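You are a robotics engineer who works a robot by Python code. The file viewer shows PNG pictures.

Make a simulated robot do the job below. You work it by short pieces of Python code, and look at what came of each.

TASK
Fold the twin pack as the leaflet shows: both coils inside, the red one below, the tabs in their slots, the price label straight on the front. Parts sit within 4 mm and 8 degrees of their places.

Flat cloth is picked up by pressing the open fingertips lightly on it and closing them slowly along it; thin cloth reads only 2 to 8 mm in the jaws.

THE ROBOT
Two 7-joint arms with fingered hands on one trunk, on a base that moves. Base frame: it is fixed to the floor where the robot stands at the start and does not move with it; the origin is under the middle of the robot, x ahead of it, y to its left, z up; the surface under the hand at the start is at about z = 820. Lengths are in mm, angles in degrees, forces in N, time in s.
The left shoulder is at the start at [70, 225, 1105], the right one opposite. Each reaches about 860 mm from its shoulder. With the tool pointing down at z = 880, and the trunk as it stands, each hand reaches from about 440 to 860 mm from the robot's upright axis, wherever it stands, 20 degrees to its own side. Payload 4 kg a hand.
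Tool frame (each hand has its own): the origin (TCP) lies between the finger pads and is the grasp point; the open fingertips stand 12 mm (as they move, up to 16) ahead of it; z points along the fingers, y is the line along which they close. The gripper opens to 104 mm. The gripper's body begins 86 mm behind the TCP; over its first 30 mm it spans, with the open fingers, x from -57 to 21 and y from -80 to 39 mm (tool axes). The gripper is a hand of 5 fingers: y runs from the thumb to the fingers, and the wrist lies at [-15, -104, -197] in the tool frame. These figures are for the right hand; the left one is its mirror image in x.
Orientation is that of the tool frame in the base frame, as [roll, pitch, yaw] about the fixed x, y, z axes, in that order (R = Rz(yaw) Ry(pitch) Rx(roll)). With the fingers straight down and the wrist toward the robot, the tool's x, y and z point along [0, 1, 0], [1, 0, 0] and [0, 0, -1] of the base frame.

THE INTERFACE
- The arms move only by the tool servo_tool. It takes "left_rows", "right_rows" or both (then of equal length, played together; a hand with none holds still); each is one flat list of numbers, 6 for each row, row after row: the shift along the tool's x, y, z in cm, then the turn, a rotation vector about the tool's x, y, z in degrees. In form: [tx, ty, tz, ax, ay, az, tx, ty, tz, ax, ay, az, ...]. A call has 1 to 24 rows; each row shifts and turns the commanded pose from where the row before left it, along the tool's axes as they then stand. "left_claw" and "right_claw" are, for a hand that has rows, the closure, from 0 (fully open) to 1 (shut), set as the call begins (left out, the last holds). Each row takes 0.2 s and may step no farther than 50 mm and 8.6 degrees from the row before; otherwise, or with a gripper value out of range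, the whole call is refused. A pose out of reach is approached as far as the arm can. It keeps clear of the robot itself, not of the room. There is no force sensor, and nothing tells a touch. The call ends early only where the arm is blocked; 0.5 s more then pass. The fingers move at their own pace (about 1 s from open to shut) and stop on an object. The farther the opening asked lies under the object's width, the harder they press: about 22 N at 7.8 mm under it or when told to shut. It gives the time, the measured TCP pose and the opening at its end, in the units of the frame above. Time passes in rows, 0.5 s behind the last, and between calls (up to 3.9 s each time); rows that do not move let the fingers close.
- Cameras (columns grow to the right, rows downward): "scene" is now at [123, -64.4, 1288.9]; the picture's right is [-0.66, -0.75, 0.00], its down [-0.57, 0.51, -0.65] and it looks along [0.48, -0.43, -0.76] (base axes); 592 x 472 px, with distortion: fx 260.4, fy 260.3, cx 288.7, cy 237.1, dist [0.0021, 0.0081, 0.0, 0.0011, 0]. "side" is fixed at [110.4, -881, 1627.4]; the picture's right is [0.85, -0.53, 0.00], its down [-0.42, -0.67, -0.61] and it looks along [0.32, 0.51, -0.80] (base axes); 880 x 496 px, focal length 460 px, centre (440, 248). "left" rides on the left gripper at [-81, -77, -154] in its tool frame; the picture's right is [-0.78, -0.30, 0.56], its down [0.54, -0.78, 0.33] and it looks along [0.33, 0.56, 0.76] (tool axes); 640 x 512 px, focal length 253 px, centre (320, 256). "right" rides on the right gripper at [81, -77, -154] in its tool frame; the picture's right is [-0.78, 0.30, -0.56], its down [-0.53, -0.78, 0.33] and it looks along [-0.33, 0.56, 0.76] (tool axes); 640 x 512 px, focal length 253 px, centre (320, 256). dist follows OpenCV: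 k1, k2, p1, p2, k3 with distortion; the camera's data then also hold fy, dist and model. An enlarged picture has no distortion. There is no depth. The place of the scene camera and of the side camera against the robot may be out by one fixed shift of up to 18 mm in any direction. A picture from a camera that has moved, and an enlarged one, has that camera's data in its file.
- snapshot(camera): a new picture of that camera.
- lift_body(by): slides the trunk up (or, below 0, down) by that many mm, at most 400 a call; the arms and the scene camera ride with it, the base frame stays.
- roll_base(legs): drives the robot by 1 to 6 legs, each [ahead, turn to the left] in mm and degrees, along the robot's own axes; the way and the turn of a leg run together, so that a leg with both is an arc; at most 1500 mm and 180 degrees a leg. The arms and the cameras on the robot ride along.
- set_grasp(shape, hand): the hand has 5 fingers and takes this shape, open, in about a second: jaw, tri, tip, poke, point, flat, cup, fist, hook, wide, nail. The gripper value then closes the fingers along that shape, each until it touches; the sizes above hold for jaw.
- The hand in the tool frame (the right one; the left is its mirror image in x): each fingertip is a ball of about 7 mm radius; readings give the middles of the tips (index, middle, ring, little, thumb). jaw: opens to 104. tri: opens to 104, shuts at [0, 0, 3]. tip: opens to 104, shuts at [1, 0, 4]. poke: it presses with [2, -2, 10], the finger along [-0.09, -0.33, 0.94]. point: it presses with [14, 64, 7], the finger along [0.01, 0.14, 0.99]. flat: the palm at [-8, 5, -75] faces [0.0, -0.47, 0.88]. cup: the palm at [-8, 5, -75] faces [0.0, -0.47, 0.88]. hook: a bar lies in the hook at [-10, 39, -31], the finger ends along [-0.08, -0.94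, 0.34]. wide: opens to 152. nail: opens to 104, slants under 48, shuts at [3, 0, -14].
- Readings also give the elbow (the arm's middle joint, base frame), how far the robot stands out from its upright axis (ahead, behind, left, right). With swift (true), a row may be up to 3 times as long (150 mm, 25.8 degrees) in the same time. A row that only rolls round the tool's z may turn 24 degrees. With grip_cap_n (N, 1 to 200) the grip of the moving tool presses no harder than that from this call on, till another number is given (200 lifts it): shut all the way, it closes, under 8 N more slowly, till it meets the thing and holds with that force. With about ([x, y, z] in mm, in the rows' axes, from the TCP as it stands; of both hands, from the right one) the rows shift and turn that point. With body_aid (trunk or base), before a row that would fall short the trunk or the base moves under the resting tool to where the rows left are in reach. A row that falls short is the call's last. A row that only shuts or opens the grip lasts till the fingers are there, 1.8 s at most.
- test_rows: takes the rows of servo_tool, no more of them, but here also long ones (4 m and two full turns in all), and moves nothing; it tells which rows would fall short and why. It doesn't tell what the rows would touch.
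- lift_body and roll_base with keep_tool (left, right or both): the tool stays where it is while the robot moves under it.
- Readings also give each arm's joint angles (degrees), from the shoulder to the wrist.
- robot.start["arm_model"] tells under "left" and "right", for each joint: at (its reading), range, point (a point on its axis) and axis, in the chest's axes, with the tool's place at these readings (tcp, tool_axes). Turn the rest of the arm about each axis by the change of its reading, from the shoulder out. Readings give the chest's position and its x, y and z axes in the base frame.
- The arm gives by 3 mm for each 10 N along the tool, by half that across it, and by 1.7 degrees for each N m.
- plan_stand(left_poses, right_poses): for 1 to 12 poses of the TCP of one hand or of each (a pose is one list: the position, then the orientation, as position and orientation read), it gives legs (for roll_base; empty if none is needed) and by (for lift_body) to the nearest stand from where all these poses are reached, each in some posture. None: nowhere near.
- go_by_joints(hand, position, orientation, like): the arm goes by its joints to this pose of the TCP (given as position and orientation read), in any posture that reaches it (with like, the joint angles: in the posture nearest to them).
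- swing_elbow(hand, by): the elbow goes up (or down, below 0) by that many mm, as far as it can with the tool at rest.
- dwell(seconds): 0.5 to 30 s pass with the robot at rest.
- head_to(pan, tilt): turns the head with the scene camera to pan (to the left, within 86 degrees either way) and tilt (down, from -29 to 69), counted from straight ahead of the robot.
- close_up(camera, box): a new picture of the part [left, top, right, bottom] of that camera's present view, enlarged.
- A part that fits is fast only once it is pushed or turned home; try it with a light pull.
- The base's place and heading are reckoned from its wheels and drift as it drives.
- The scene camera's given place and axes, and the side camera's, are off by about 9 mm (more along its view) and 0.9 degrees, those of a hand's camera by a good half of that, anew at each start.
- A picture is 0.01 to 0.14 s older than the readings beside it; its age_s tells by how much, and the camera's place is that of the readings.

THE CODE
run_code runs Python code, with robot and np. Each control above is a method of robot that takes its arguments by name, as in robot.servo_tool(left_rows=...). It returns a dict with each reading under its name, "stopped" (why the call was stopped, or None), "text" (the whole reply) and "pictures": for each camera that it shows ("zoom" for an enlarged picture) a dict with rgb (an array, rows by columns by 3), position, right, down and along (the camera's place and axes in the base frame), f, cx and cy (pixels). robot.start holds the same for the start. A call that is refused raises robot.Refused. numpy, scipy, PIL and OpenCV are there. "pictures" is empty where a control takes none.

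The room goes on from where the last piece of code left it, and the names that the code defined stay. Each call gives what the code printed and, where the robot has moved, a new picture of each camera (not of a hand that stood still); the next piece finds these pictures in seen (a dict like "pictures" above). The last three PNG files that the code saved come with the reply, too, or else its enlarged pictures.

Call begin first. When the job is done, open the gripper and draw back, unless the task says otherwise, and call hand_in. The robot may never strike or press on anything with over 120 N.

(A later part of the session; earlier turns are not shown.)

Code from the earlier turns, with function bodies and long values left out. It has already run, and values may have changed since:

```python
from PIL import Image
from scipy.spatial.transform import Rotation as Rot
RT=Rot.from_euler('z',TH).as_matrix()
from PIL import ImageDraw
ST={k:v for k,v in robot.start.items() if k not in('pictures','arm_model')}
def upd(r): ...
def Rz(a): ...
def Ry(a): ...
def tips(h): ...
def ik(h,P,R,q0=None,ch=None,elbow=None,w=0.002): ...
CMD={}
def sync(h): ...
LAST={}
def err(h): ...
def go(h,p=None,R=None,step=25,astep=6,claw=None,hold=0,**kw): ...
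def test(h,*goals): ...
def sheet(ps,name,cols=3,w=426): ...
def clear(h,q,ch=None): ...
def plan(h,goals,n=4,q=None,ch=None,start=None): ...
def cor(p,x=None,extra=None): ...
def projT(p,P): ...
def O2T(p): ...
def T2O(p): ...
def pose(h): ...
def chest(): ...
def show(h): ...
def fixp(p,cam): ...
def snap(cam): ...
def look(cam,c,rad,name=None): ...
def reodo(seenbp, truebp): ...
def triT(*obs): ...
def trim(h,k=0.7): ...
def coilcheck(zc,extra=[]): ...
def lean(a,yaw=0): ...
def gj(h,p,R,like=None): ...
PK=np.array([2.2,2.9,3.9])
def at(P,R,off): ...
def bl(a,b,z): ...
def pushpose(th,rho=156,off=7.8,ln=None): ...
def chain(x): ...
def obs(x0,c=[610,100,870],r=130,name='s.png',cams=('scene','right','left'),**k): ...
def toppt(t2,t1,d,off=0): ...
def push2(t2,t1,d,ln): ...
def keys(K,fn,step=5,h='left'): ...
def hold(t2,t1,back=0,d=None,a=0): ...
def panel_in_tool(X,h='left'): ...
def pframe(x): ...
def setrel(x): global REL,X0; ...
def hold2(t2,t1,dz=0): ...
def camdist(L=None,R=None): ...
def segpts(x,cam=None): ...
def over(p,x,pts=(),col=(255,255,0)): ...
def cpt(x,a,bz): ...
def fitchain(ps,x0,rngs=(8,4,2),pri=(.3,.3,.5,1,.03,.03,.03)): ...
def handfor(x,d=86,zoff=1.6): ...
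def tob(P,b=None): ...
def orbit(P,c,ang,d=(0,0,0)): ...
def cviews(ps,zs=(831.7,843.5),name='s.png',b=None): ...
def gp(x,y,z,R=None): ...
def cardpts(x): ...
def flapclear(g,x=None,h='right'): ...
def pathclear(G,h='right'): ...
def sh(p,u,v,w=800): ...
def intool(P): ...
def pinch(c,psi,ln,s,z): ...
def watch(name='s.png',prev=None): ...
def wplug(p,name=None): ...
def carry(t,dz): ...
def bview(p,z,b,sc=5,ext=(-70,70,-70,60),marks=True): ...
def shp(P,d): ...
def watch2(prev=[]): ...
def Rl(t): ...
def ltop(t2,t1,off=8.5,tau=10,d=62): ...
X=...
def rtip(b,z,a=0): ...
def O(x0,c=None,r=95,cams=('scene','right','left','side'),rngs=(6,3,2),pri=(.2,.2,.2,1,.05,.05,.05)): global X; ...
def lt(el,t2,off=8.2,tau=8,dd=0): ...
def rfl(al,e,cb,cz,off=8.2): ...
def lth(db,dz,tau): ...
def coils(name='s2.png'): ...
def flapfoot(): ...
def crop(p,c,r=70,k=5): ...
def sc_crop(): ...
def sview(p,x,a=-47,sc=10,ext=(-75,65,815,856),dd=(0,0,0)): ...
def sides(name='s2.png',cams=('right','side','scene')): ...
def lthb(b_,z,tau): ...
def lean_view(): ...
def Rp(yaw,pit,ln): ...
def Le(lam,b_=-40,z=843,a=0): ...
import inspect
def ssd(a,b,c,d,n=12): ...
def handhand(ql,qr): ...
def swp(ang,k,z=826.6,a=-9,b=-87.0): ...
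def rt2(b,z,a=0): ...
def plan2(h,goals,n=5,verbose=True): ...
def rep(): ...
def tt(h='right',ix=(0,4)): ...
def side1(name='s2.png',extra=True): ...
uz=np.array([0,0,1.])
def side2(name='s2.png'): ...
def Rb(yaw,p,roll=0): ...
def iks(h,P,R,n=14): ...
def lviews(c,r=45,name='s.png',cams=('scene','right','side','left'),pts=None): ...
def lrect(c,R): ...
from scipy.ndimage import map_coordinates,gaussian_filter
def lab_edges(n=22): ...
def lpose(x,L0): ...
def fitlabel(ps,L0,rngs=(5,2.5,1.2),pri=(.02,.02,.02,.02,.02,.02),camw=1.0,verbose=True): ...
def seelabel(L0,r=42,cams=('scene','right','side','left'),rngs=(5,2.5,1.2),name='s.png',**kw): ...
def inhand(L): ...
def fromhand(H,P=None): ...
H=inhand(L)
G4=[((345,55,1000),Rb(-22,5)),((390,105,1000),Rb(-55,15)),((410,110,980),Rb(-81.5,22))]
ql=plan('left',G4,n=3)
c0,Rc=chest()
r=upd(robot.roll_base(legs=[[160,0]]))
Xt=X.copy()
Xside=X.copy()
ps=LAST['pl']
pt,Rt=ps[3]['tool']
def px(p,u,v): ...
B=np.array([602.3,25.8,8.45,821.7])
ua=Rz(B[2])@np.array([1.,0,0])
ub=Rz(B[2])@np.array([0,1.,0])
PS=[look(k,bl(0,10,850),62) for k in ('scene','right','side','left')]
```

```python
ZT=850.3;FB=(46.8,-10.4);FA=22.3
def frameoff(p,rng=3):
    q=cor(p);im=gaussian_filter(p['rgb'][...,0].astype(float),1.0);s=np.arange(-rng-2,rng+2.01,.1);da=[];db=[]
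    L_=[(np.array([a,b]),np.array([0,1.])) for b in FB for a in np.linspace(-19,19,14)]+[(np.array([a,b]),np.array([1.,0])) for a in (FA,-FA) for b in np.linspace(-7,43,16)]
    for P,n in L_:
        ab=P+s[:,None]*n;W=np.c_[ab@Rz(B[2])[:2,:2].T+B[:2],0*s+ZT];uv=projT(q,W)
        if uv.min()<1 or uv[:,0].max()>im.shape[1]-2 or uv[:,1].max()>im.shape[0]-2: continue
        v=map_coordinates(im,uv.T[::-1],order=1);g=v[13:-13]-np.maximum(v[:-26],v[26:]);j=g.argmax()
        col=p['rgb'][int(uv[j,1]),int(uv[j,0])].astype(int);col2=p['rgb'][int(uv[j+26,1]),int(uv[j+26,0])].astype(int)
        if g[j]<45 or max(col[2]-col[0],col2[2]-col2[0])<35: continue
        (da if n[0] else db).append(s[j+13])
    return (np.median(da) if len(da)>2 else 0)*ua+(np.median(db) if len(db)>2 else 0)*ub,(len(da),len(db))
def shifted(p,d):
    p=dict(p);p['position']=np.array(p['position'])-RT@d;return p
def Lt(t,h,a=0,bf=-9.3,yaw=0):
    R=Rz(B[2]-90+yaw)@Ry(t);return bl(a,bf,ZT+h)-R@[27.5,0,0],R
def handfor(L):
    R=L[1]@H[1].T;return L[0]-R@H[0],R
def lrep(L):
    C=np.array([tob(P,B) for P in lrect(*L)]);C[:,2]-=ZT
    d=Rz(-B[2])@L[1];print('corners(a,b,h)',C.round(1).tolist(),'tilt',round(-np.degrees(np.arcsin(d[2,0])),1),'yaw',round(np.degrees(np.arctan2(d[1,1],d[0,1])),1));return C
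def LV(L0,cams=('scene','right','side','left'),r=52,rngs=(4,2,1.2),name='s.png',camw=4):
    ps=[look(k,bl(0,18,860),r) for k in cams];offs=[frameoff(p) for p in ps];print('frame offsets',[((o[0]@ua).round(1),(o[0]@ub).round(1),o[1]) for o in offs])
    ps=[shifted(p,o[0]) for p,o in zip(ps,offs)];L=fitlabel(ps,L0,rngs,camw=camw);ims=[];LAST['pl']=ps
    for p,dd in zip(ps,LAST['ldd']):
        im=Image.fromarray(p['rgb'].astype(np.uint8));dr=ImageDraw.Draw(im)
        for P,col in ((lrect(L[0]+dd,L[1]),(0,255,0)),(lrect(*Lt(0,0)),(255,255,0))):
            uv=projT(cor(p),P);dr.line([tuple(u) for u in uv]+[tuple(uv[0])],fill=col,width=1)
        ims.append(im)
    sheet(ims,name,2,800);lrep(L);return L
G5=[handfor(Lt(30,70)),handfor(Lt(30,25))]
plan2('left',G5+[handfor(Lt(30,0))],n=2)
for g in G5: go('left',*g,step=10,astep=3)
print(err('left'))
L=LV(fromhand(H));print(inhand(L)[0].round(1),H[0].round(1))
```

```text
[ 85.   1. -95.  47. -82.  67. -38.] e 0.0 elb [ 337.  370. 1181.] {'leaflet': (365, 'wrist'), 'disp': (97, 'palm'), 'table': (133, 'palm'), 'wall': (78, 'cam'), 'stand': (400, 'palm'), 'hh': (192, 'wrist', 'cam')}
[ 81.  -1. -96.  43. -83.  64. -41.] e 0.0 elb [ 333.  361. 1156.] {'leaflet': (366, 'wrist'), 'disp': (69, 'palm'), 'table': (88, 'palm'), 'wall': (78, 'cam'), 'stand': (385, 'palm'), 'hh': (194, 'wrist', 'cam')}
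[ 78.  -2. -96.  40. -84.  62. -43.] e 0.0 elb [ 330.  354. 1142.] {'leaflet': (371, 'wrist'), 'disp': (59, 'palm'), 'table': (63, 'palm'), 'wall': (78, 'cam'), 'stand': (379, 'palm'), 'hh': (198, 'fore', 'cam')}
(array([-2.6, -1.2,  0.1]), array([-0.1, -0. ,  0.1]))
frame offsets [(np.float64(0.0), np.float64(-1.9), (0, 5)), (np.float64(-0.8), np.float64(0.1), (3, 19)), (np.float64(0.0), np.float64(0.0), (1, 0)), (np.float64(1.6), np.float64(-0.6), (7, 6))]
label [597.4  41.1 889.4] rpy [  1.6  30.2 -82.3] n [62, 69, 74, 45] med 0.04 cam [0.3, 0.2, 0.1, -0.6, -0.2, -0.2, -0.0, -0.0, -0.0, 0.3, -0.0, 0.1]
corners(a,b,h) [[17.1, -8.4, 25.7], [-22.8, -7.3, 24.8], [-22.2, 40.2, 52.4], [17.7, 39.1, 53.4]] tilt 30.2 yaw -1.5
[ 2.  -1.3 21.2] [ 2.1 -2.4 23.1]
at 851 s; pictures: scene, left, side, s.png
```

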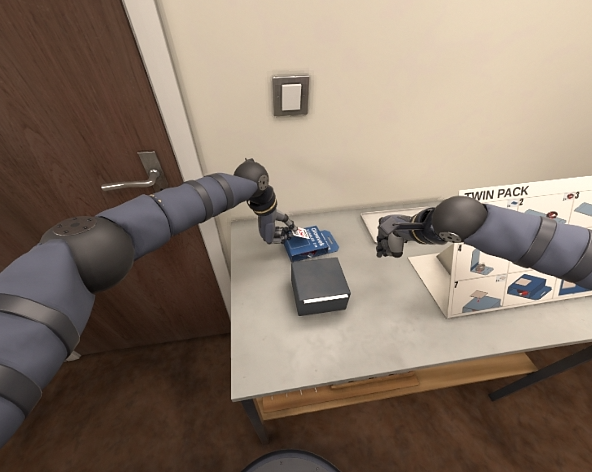

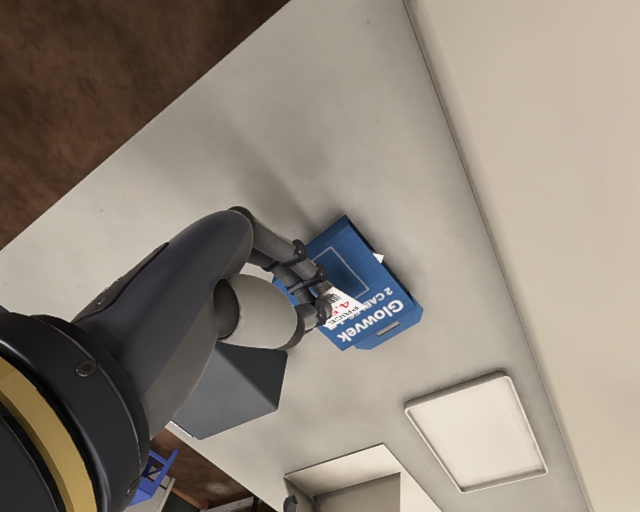

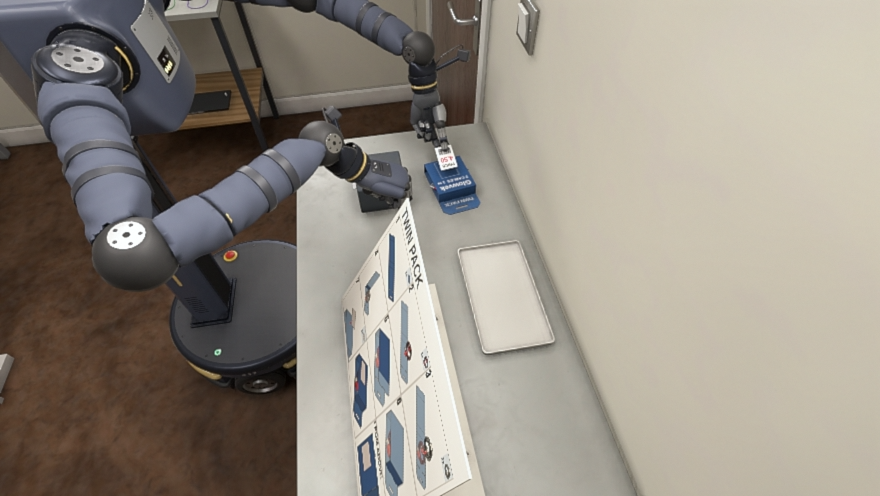

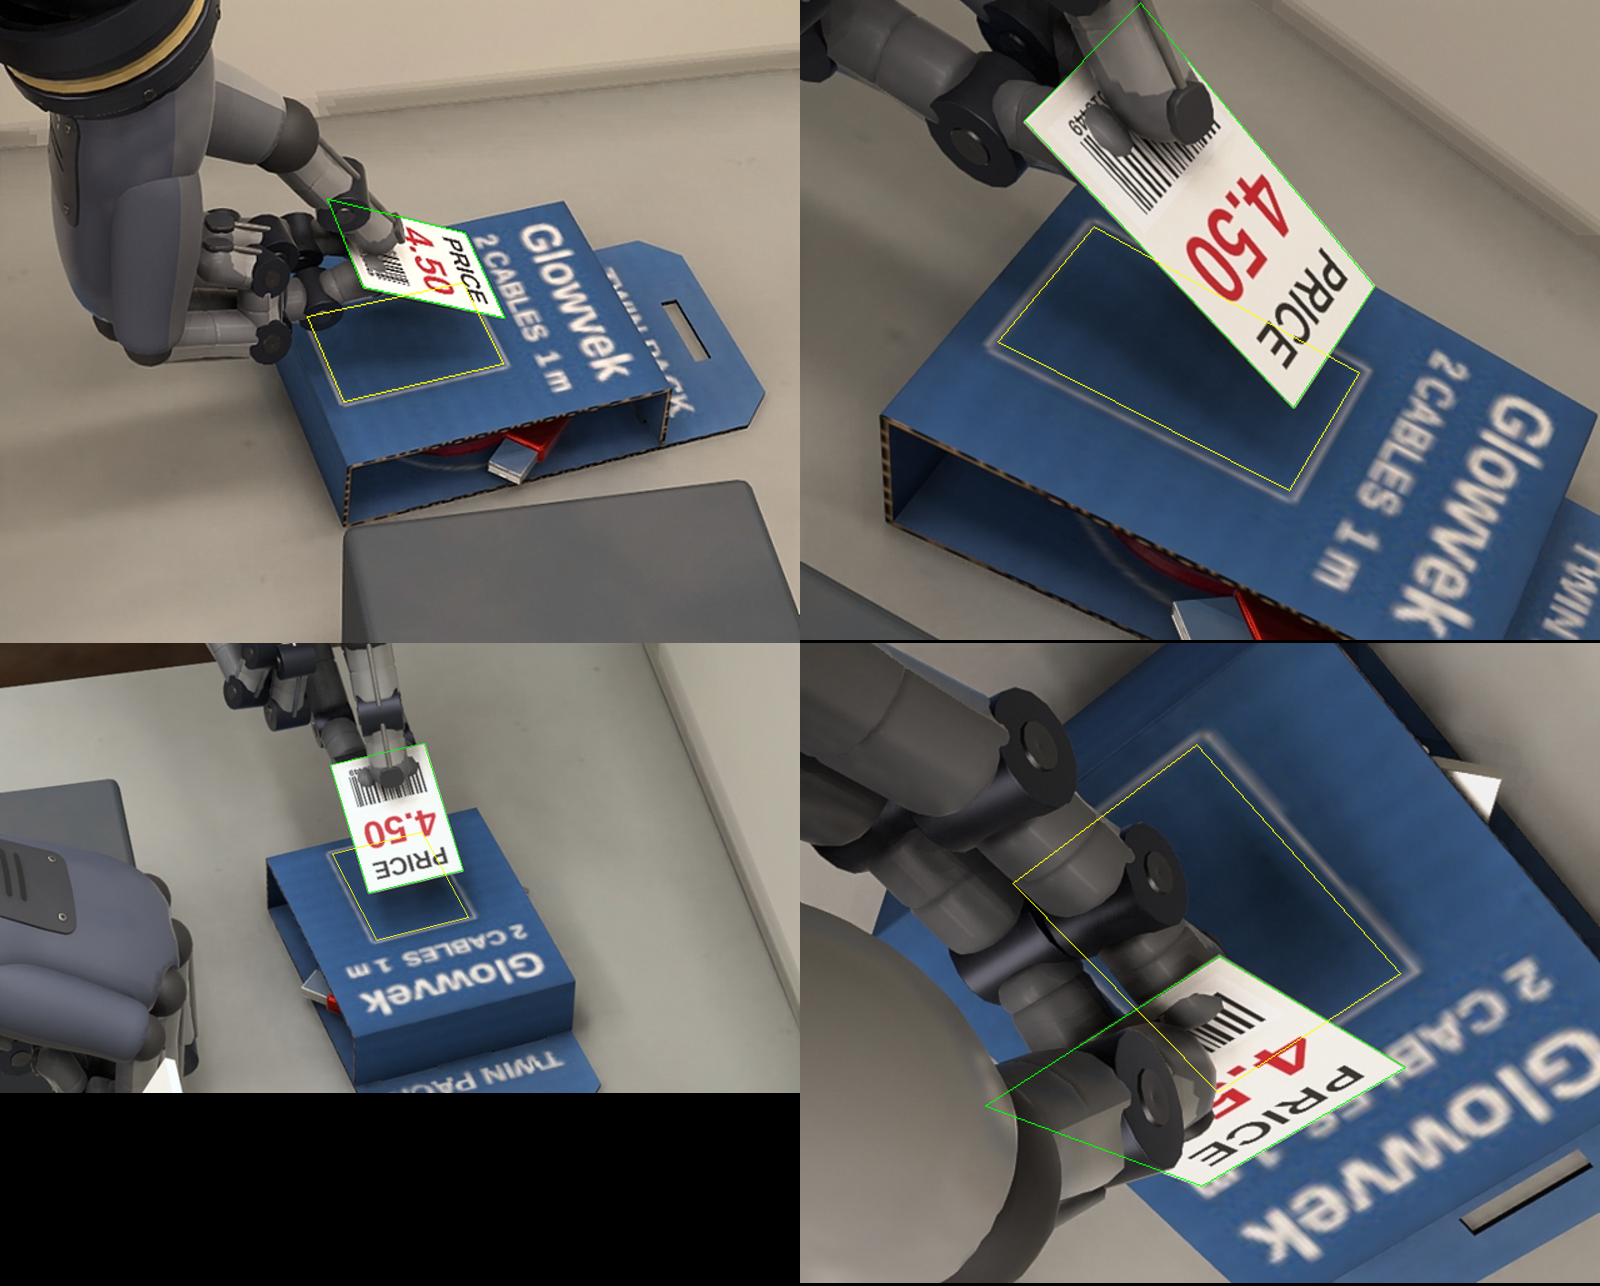

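```python
src=inspect.getsource(frameoff).replace('g[j]<45','g[j]<16').replace('<35: continue','<18: continue');exec(src)
def lgo(L,Ld,step=3,**kw):
    dR=Ld[1]@L[1].T;p,R=CMD['left'];go('left',Ld[0]+dR@(p-L[0]),dR@R,step=step,astep=1,**kw)
lgo(L,Lt(30,7))
L=LV(Lt(30,7))
FD=np.array([-0.09,-0.33,0.94]);FD/=np.linalg.norm(FD)
def Rpin(yaw,ln):
    R0=Rz(yaw)@lean(0);d=np.sin(np.radians(ln))*ub-np.cos(np.radians(ln))*uz;a=R0@FD;v=np.cross(a,d)
    return Rot.from_rotvec(v/np.linalg.norm(v)*np.arccos(a@d)).as_matrix()@R0
for yaw in (10,25,40):
    for ln in (8,16,24):
        g=at(bl(0,-8,860),Rpin(yaw,ln),PK);q,e,_=ik('right',*g,np.array([55,35,-60,70,80,-40,10.]));c=clear('right',q)
        print(yaw,ln,np.round(q),round(e,1),c['leaflet'],c['disp'],handhand(ST['left_joint angles'],q))
```

```text
frame offsets [(np.float64(0.9), np.float64(-2.0), (16, 8)), (np.float64(-1.0), np.float64(0.1), (16, 19)), (np.float64(0.2), np.float64(0.1), (18, 17)), (np.float64(1.6), np.float64(0.0), (16, 2))]
label [599.8  40.5 872. ] rpy [  0.2  30.  -81.5] n [61, 69, 74, 50] med 0.03 cam [-0.1, 0.5, -0.4, -0.5, 0.2, -0.1, -0.0, -0.0, -0.0, 0.6, -0.6, 0.5]
corners(a,b,h) [[19.7, -8.9, 8.0], [-20.3, -8.9, 7.9], [-20.4, 38.8, 35.3], [19.6, 38.8, 35.5]] tilt 30.0 yaw -0.0
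10 8 [ 36.  31. -44.  87.  26. -41.  39.] 0.0 (105, 'fore') (25, 'wrist') (54, 'wrist', 'cam')
10 16 [ 35.  31. -41.  86.  32. -38.  39.] 0.0 (97, 'fore') (20, 'wrist') (63, 'wrist', 'cam')
10 24 [ 34.  32. -39.  84.  40. -34.  39.] 0.0 (88, 'fore') (16, 'wrist') (73, 'wrist', 'cam')
25 8 [ 46.  38. -57.  80.  58. -27.  14.] 0.0 (70, 'fore') (30, 'wrist') (85, 'palm', 'palm')
25 16 [ 45.  39. -58.  78.  71. -22.   8.] 0.0 (59, 'fore') (26, 'wrist') (96, 'palm', 'palm')
25 24 [ 42.  38. -53.  75.  86. -21.  -3.] 0.0 (51, 'fore') (23, 'wrist') (105, 'palm', 'palm')
40 8 [ 45.  34. -49.  69.  93. -35. -34.] 0.0 (48, 'fore') (45, 'wrist') (90, 'palm', 'palm')
40 16 [ 41.  31. -41.  66. 100. -39. -41.] 0.0 (42, 'fore') (43, 'wrist') (100, 'palm', 'palm')
40 24 [ 38.  28. -33.  62. 105. -42. -46.] 0.0 (38, 'fore') (42, 'wrist') (109, 'palm', 'palm')
at 853 s; pictures: scene, left, side, s.png
```

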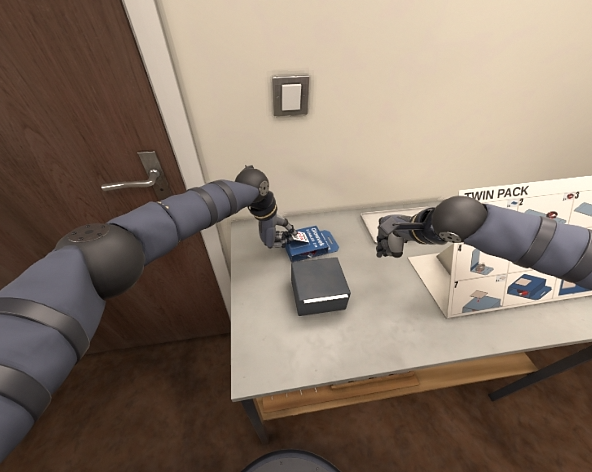

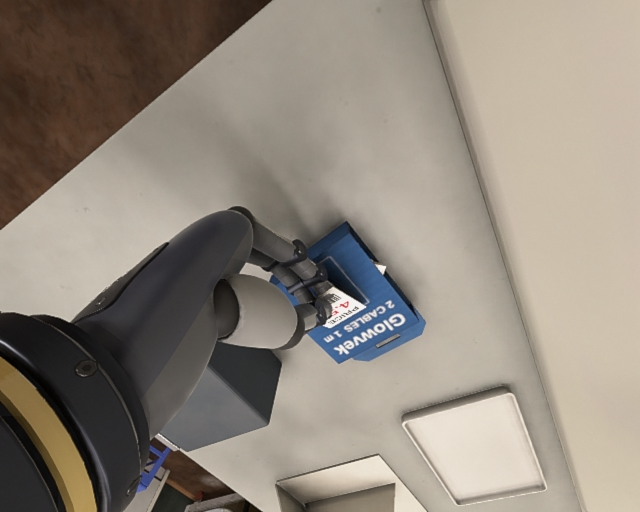

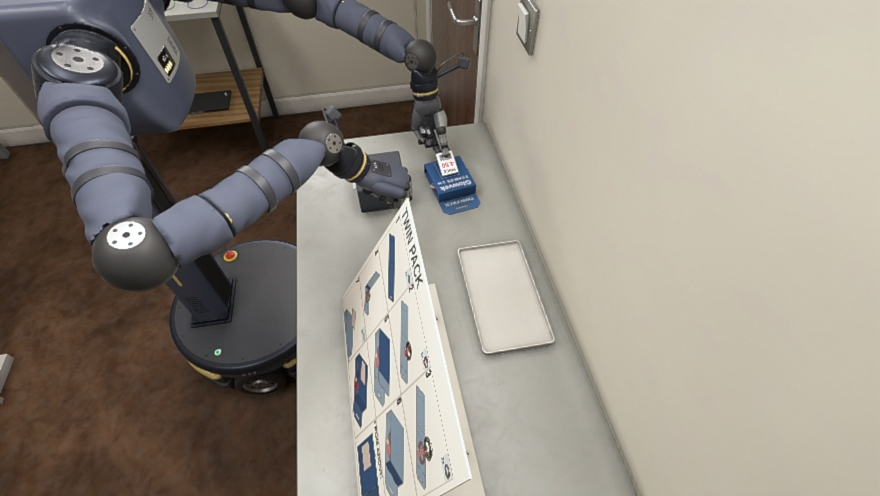

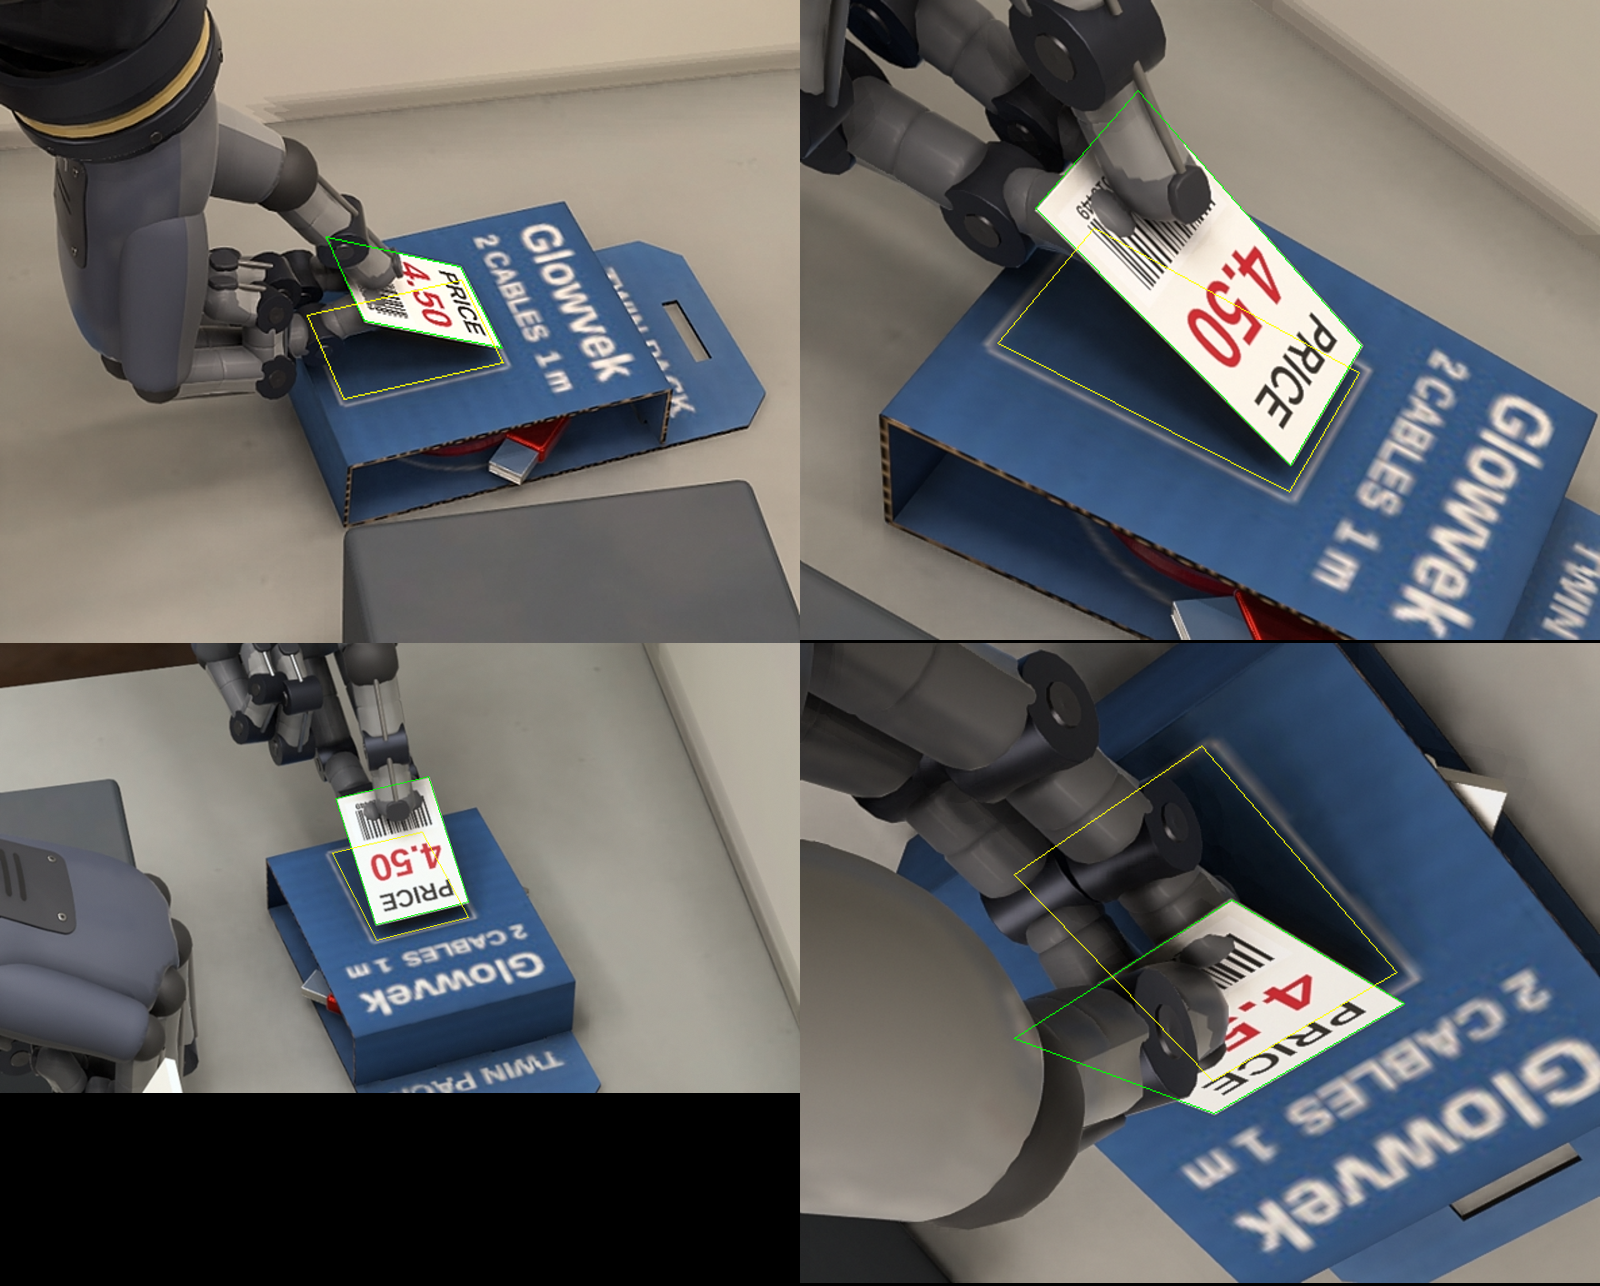

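```python
RP=Rpin(33,16)
def rpin(b,h,a=0): return at(bl(a,b,ZT+h),RP,PK)
Rm=(Rot.from_matrix(CMD['right'][1])*Rot.from_rotvec(.4*Rot.from_matrix(CMD['right'][1].T@RP).as_rotvec())).as_matrix()
G6=[((530,-75,935),Rm),rpin(-40,55),rpin(-22,28)]
plan2('right',G6+[rpin(-8,9)],n=4);print(test('right',*[(np.array(g[0],float),g[1]) for g in G6]))
```

```text
[ 62.  60. -72. 102.  59. -41.  40.] e 0.0 elb [ 158. -336. 1131.] {'leaflet': (72, 'fore'), 'disp': (108, 'palm'), 'table': (159, 'palm'), 'wall': (202, 'palm'), 'stand': (196, 'palm'), 'hh': (163, 'wrist', 'palm')}
[ 51.  43. -58.  75. 102. -28. -23.] e 0.0 elb [ 198. -274. 1059.] {'leaflet': (24, 'fore'), 'disp': (86, 'wrist'), 'table': (119, 'palm'), 'wall': (129, 'palm'), 'stand': (171, 'fore'), 'hh': (127, 'wrist', 'palm')}
[ 49.  40. -59.  73. 102. -25. -24.] e 0.0 elb [ 199. -262. 1046.] {'leaflet': (27, 'fore'), 'disp': (55, 'wrist'), 'table': (92, 'palm'), 'wall': (130, 'palm'), 'stand': (156, 'fore'), 'hh': (113, 'palm', 'palm')}
[ 47.  38. -59.  72. 101. -23. -25.] e 0.0 elb [ 201. -252. 1036.] {'leaflet': (38, 'fore'), 'disp': (33, 'wrist'), 'table': (73, 'palm'), 'wall': (133, 'palm'), 'stand': (147, 'fore'), 'hh': (98, 'palm', 'palm')}
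every row is in reach
right fingertips at the last pose, as now bent (base frame): [[558.0, -213.0, 879.0], [540.0, -243.0, 916.0], [537.0, -261.0, 916.0], [536.0, -275.0, 917.0], [540.0, -227.0, 916.0]]
at 853 s; pictures: scene, side
```

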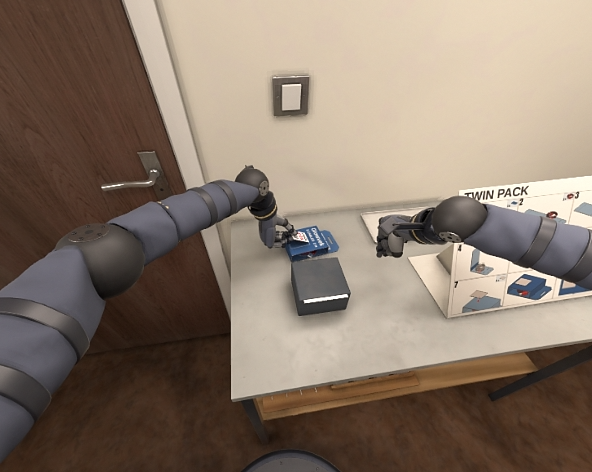

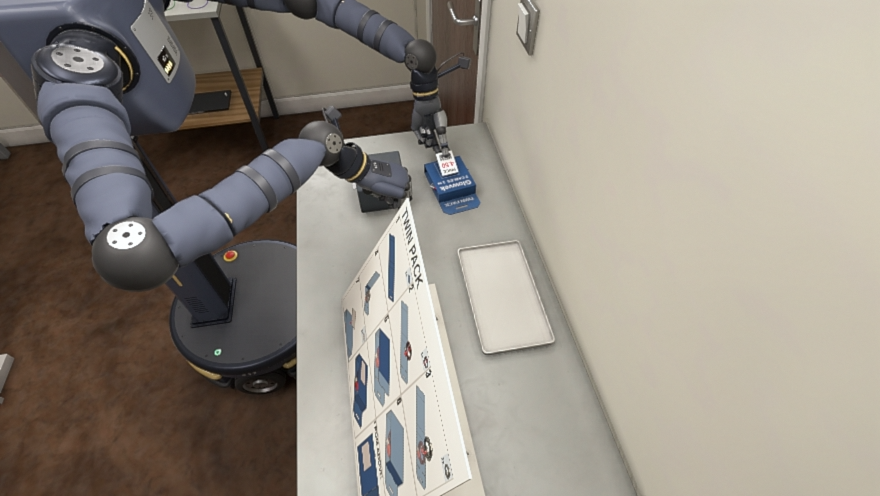

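```python
for g in G6:
    go('right',*g,step=12,astep=3);c=clear('right',ST['right_joint angles']);print(c['leaflet'],c['disp'],handhand(ST['left_joint angles'],ST['right_joint angles']),err('right')[0])
    if min(c['leaflet'][0],c['disp'][0])<10: raise SystemExit('close')
lgo(L,Lt(32,2.5),step=1.5)
L=LV(Lt(32,2.5),cams=('scene','right','left'));print(tob(tips('right')[0],B)-[0,0,ZT],tt('right',(0,)))
```

```text
(74, 'fore') (109, 'palm') (163, 'wrist', 'palm') [-1.1 -0.3  1.5]
(25, 'fore') (86, 'wrist') (125, 'wrist', 'palm') [-2.5 -1.   0.2]
(35, 'fore') (55, 'wrist') (111, 'palm', 'palm') [-3.5  0.3  1.7]
frame offsets [(np.float64(1.1), np.float64(-1.9), (17, 7)), (np.float64(-0.2), np.float64(0.3), (16, 17)), (np.float64(1.1), np.float64(-0.0), (14, 1))]
label [601.7  40.4 866.7] rpy [  3.3  31.7 -79.6] n [61, 72, 50] med 0.04 cam [0.0, -0.2, -0.0, -0.2, -0.2, 0.2, 0.2, 0.4, -0.2]
corners(a,b,h) [[22.3, -8.8, 2.9], [-17.7, -9.0, 0.9], [-19.2, 37.8, 29.8], [20.7, 37.9, 31.8]] tilt 31.7 yaw 0.2
[ -7.2 -22.1  28.9] [[3.0, -0.9, 3.3]]
at 859 s; pictures: scene, right, left, side, s.png
```

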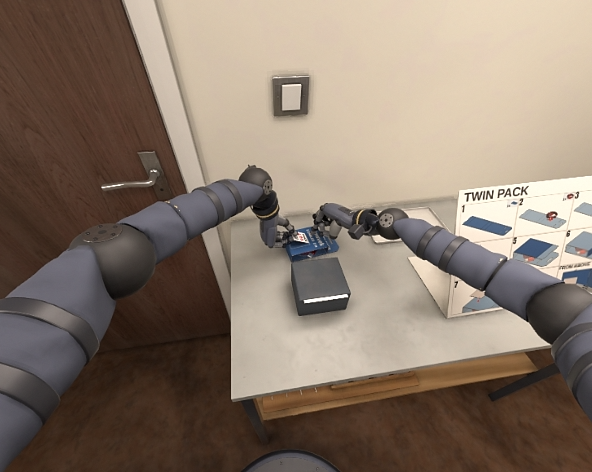

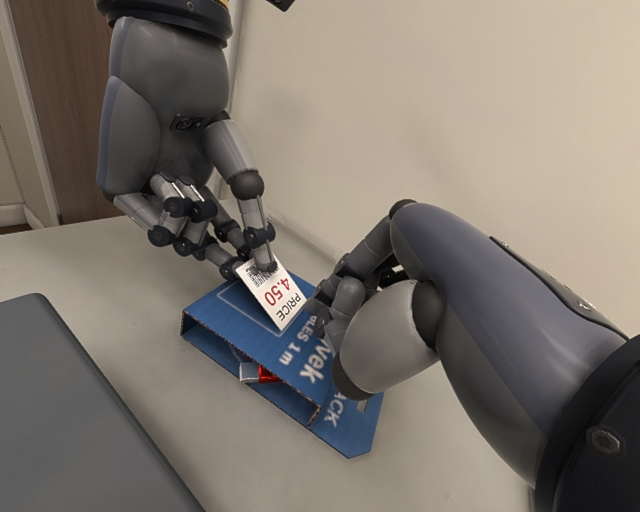

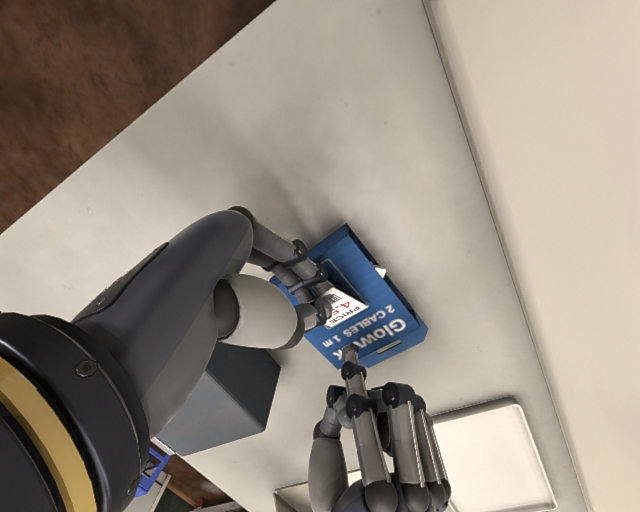

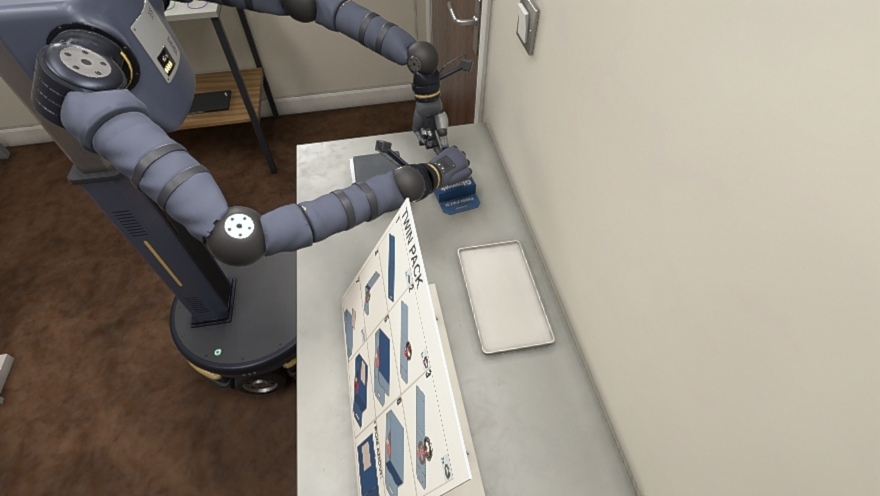

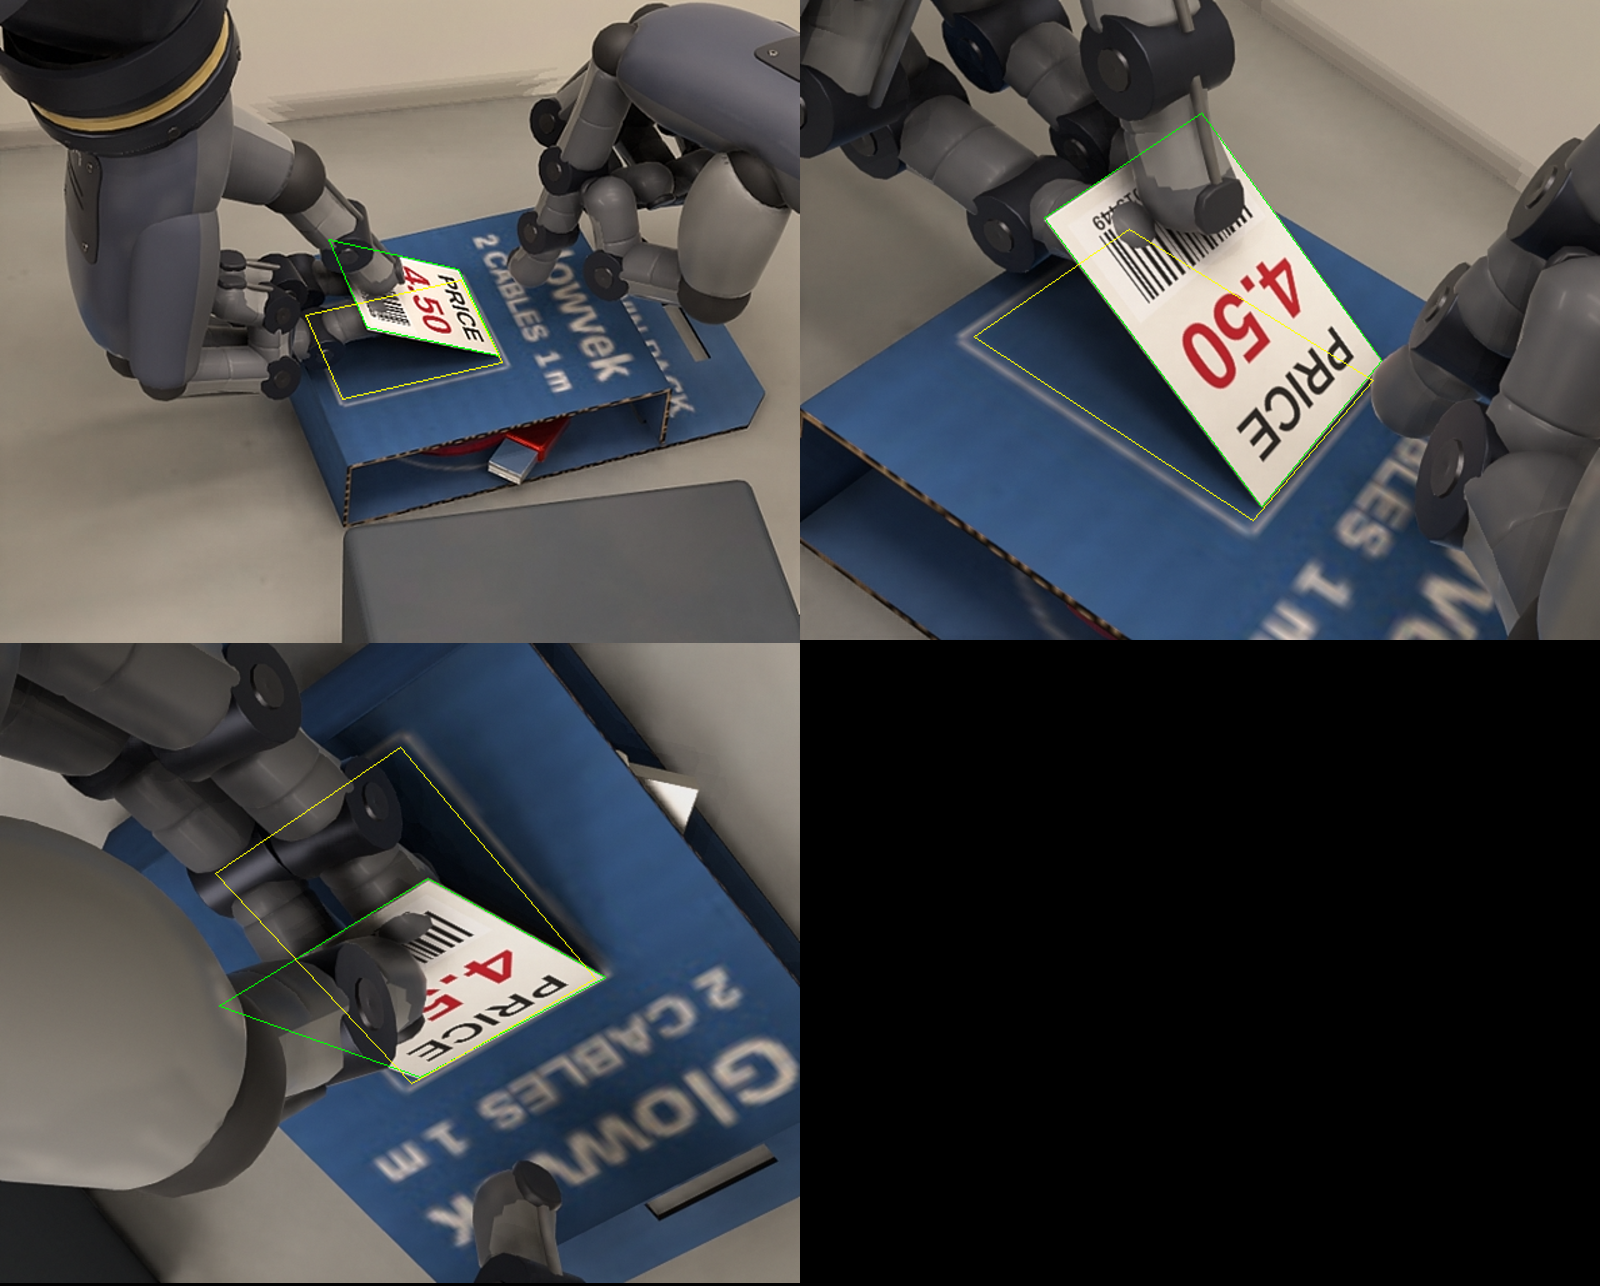

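```python
print(err('left'),tt('left',(0,1,4)));H2=inhand(L);print(np.round(H2[0],2),np.round(Rot.from_matrix(H[1].T@H2[1]).as_rotvec(degrees=True),2))
lrep(fromhand(H))
Ls=fitlabel([p for p in LAST['pl'] if p['cam']!='scene'],L,(2,1.2),camw=4);lrep(Ls)
lgo(L,Lt(32,2.5),step=1,hold=1)
print(err('left'))
L=LV(Lt(32,2.5),cams=('scene','right','left'))
```

```text
(array([-1.9,  0.1,  0.1]), array([-0.1, -0.1,  0.3])) [[-9.8, 4.8, 3.0], [8.4, 5.3, 3.9], [0.4, -6.8, 2.2]]
[ 1.6 -1.7 21.4] [ 4.5 -0.1  0.8]
corners(a,b,h) [[21.5, -10.1, 0.9], [-18.5, -11.4, 1.9], [-19.3, 35.4, 30.8], [20.7, 36.7, 29.8]] tilt 31.7 yaw 1.9
label [601.7  40.5 866.7] rpy [  3.4  31.7 -79.7] n [72, 50] med 0.03 cam [-0.2, -0.3, 0.1, 0.2, 0.3, -0.1]
corners(a,b,h) [[22.3, -8.7, 3.0], [-17.6, -8.8, 1.0], [-19.2, 38.0, 29.9], [20.8, 38.0, 31.8]] tilt 31.7 yaw 0.1
(array([-1.4, -0. ,  1.9]), array([-0. ,  0. ,  0.1]))
frame offsets [(np.float64(1.1), np.float64(-1.9), (16, 6)), (np.float64(-0.2), np.float64(0.8), (16, 7)), (np.float64(0.2), np.float64(-0.1), (16, 3))]
label [600.1  38.5 867.3] rpy [  0.   32.  -81.5] n [62, 71, 49] med 0.05 cam [-0.0, 0.1, -0.2, -0.2, -0.2, 0.2, 0.3, 0.1, 0.0]
corners(a,b,h) [[19.7, -10.4, 2.4], [-20.3, -10.4, 2.4], [-20.4, 36.2, 31.5], [19.6, 36.3, 31.6]] tilt 32.0 yaw 0.1
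at 860 s; pictures: scene, left, side, s.png
```

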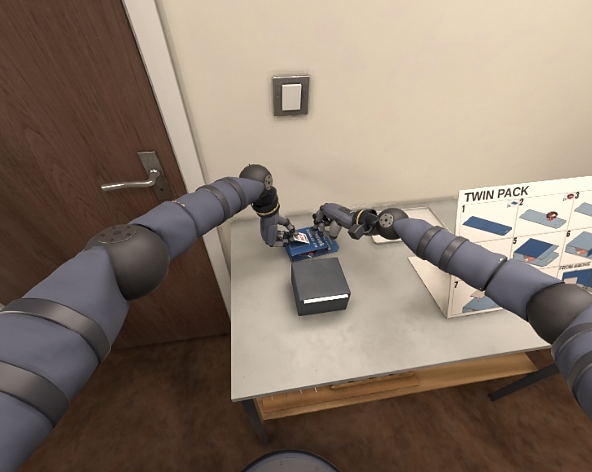

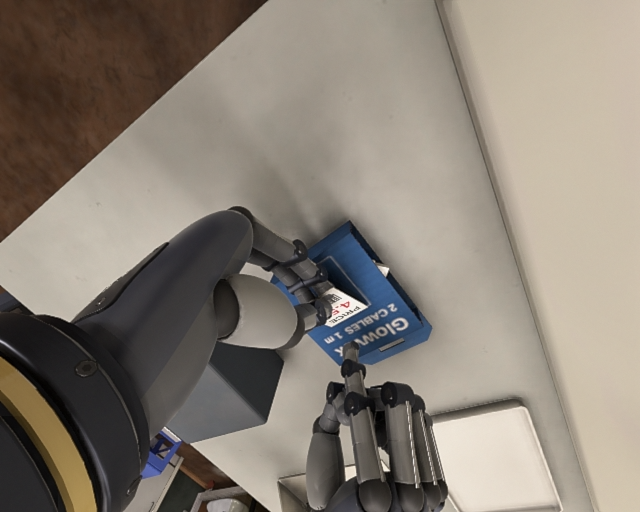

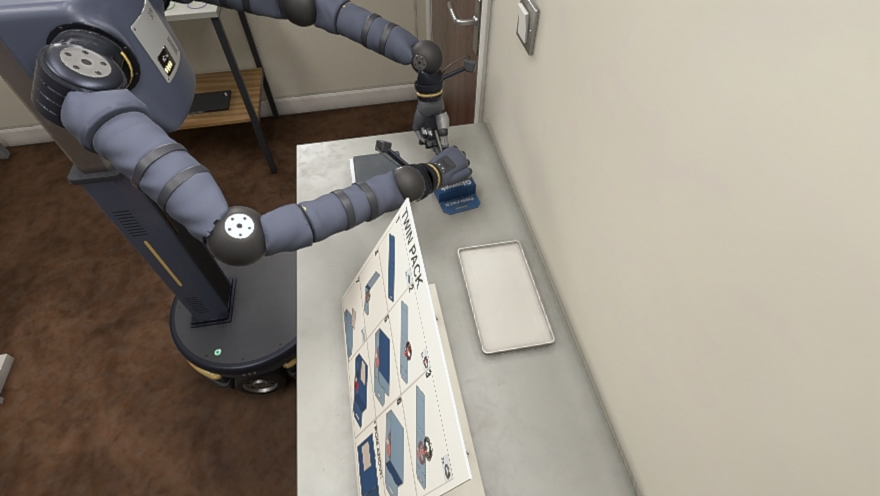

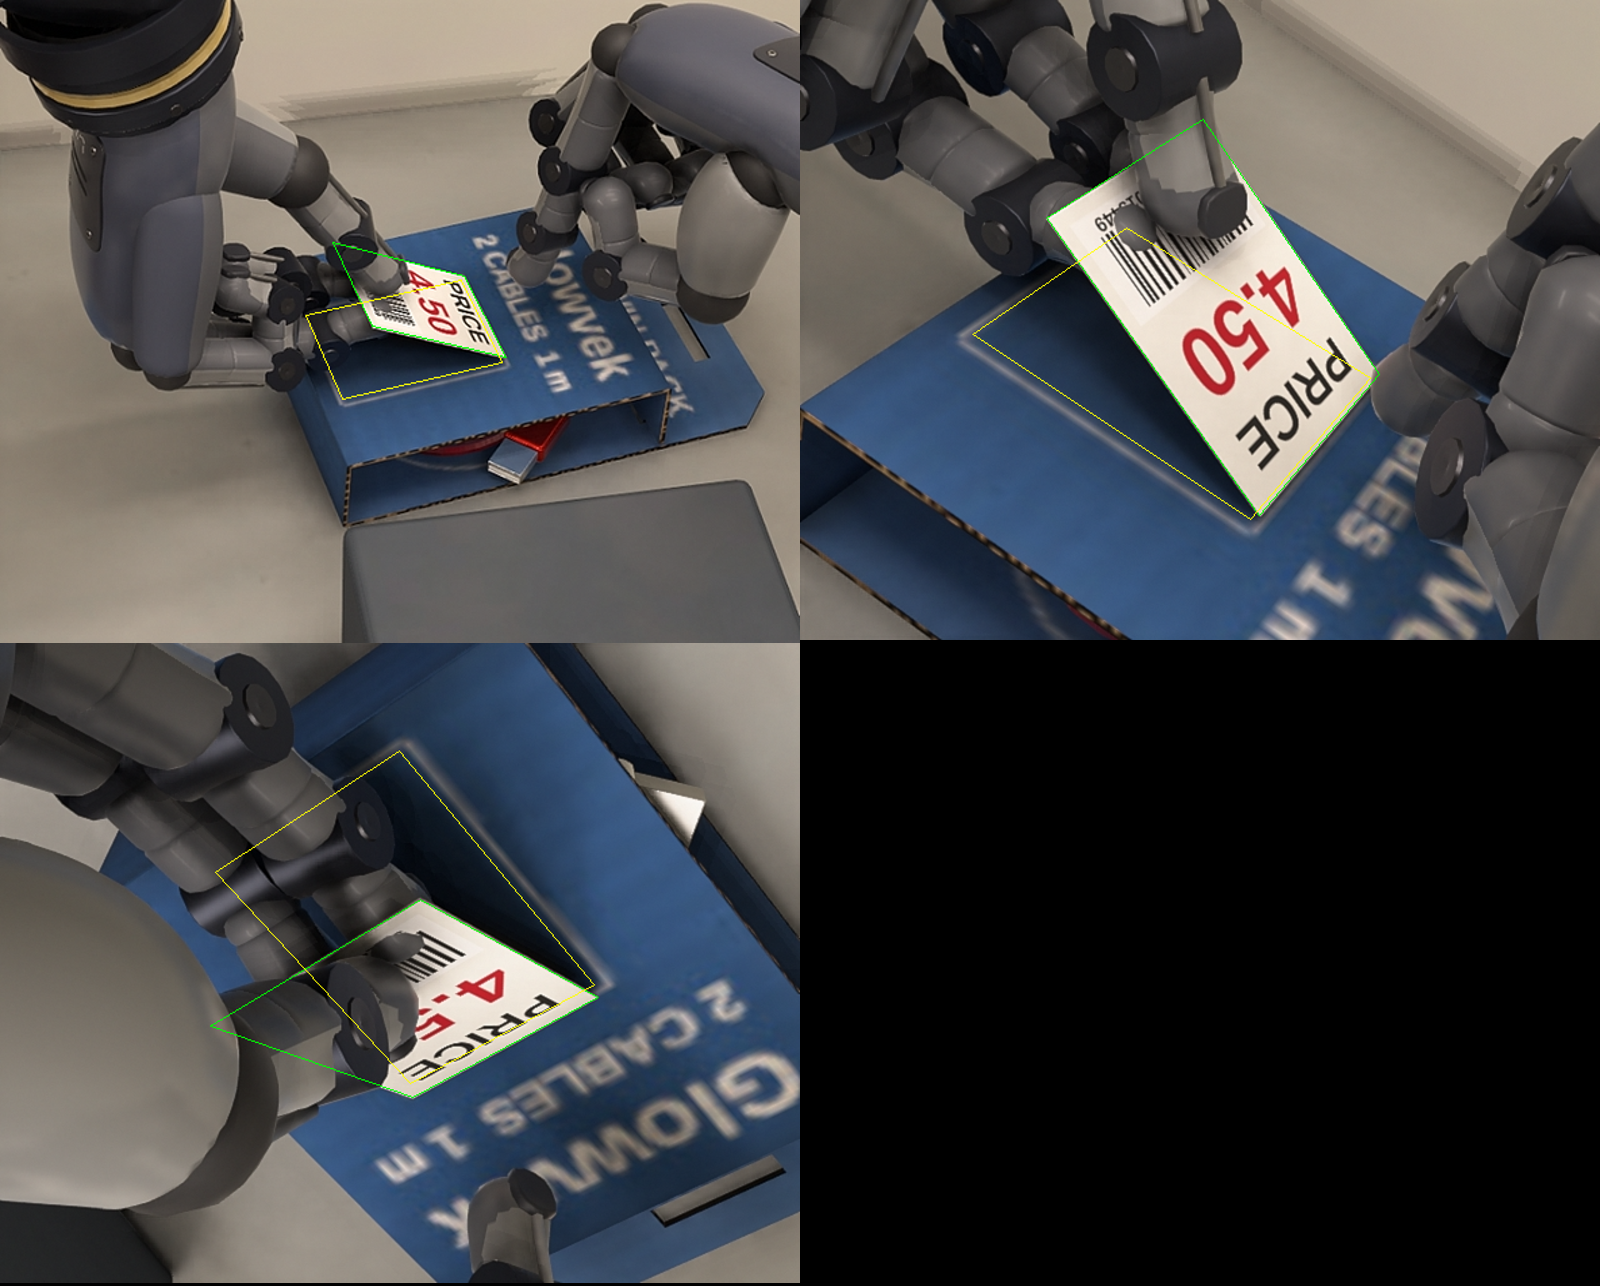

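```python
lgo(L,Lt(32,-0.2,0,-9.5),step=.7,hold=1)
go('right',*rpin(-10,17,4.5),step=3,hold=1)
print(err('left'),err('right'))
L=LV(Lt(32,0),cams=('scene','right','left'));print(tob(tips('right')[0],B)-[0,0,ZT],tt('right',(0,)))
def tipviews(name='s2.png'):
    ims=[]
    for p in LAST['pl']:
        q=cor(p);P=tips('right')[0];uv=projT(q,P);r=7*q['f']/((RT@P-q['position'])@q['along'])
        im=Image.fromarray(p['rgb'].astype(np.uint8));dr=ImageDraw.Draw(im);dr.ellipse([uv[0]-r,uv[1]-r,uv[0]+r,uv[1]+r],outline=(0,255,0))
        w=r*4.5;ims.append(im.crop([int(uv[0]-w),int(uv[1]-w),int(uv[0]+w),int(uv[1]+w)]).resize((560,560),Image.BICUBIC))
    sheet(ims,name,3,560)
tipviews()
```

```text
(array([-2.4,  0.8,  1.5]), array([-0.1, -0.1, -0.3])) (array([-1.1, -1. ,  1.2]), array([-0.2, -0.2,  0.1]))
frame offsets [(np.float64(1.1), np.float64(-1.9), (16, 6)), (np.float64(-0.0), np.float64(-1.0), (16, 11)), (np.float64(1.2), np.float64(-0.0), (16, 1))]
label [600.6  40.  865.8] rpy [ -0.8  31.1 -81. ] n [50, 47, 37] med 0.06 cam [-0.1, 0.2, -0.3, -0.4, 0.3, -0.0, 0.6, -0.6, 0.3]
corners(a,b,h) [[20.6, -8.9, 1.1], [-19.4, -9.5, 1.5], [-19.8, 37.5, 30.0], [20.2, 38.2, 29.5]] tilt 31.1 yaw 0.9
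[ -0.6 -11.4  17.4] [[3.0, -0.9, 3.3]]
at 863 s; pictures: scene, right, side, s.png, s2.png
```

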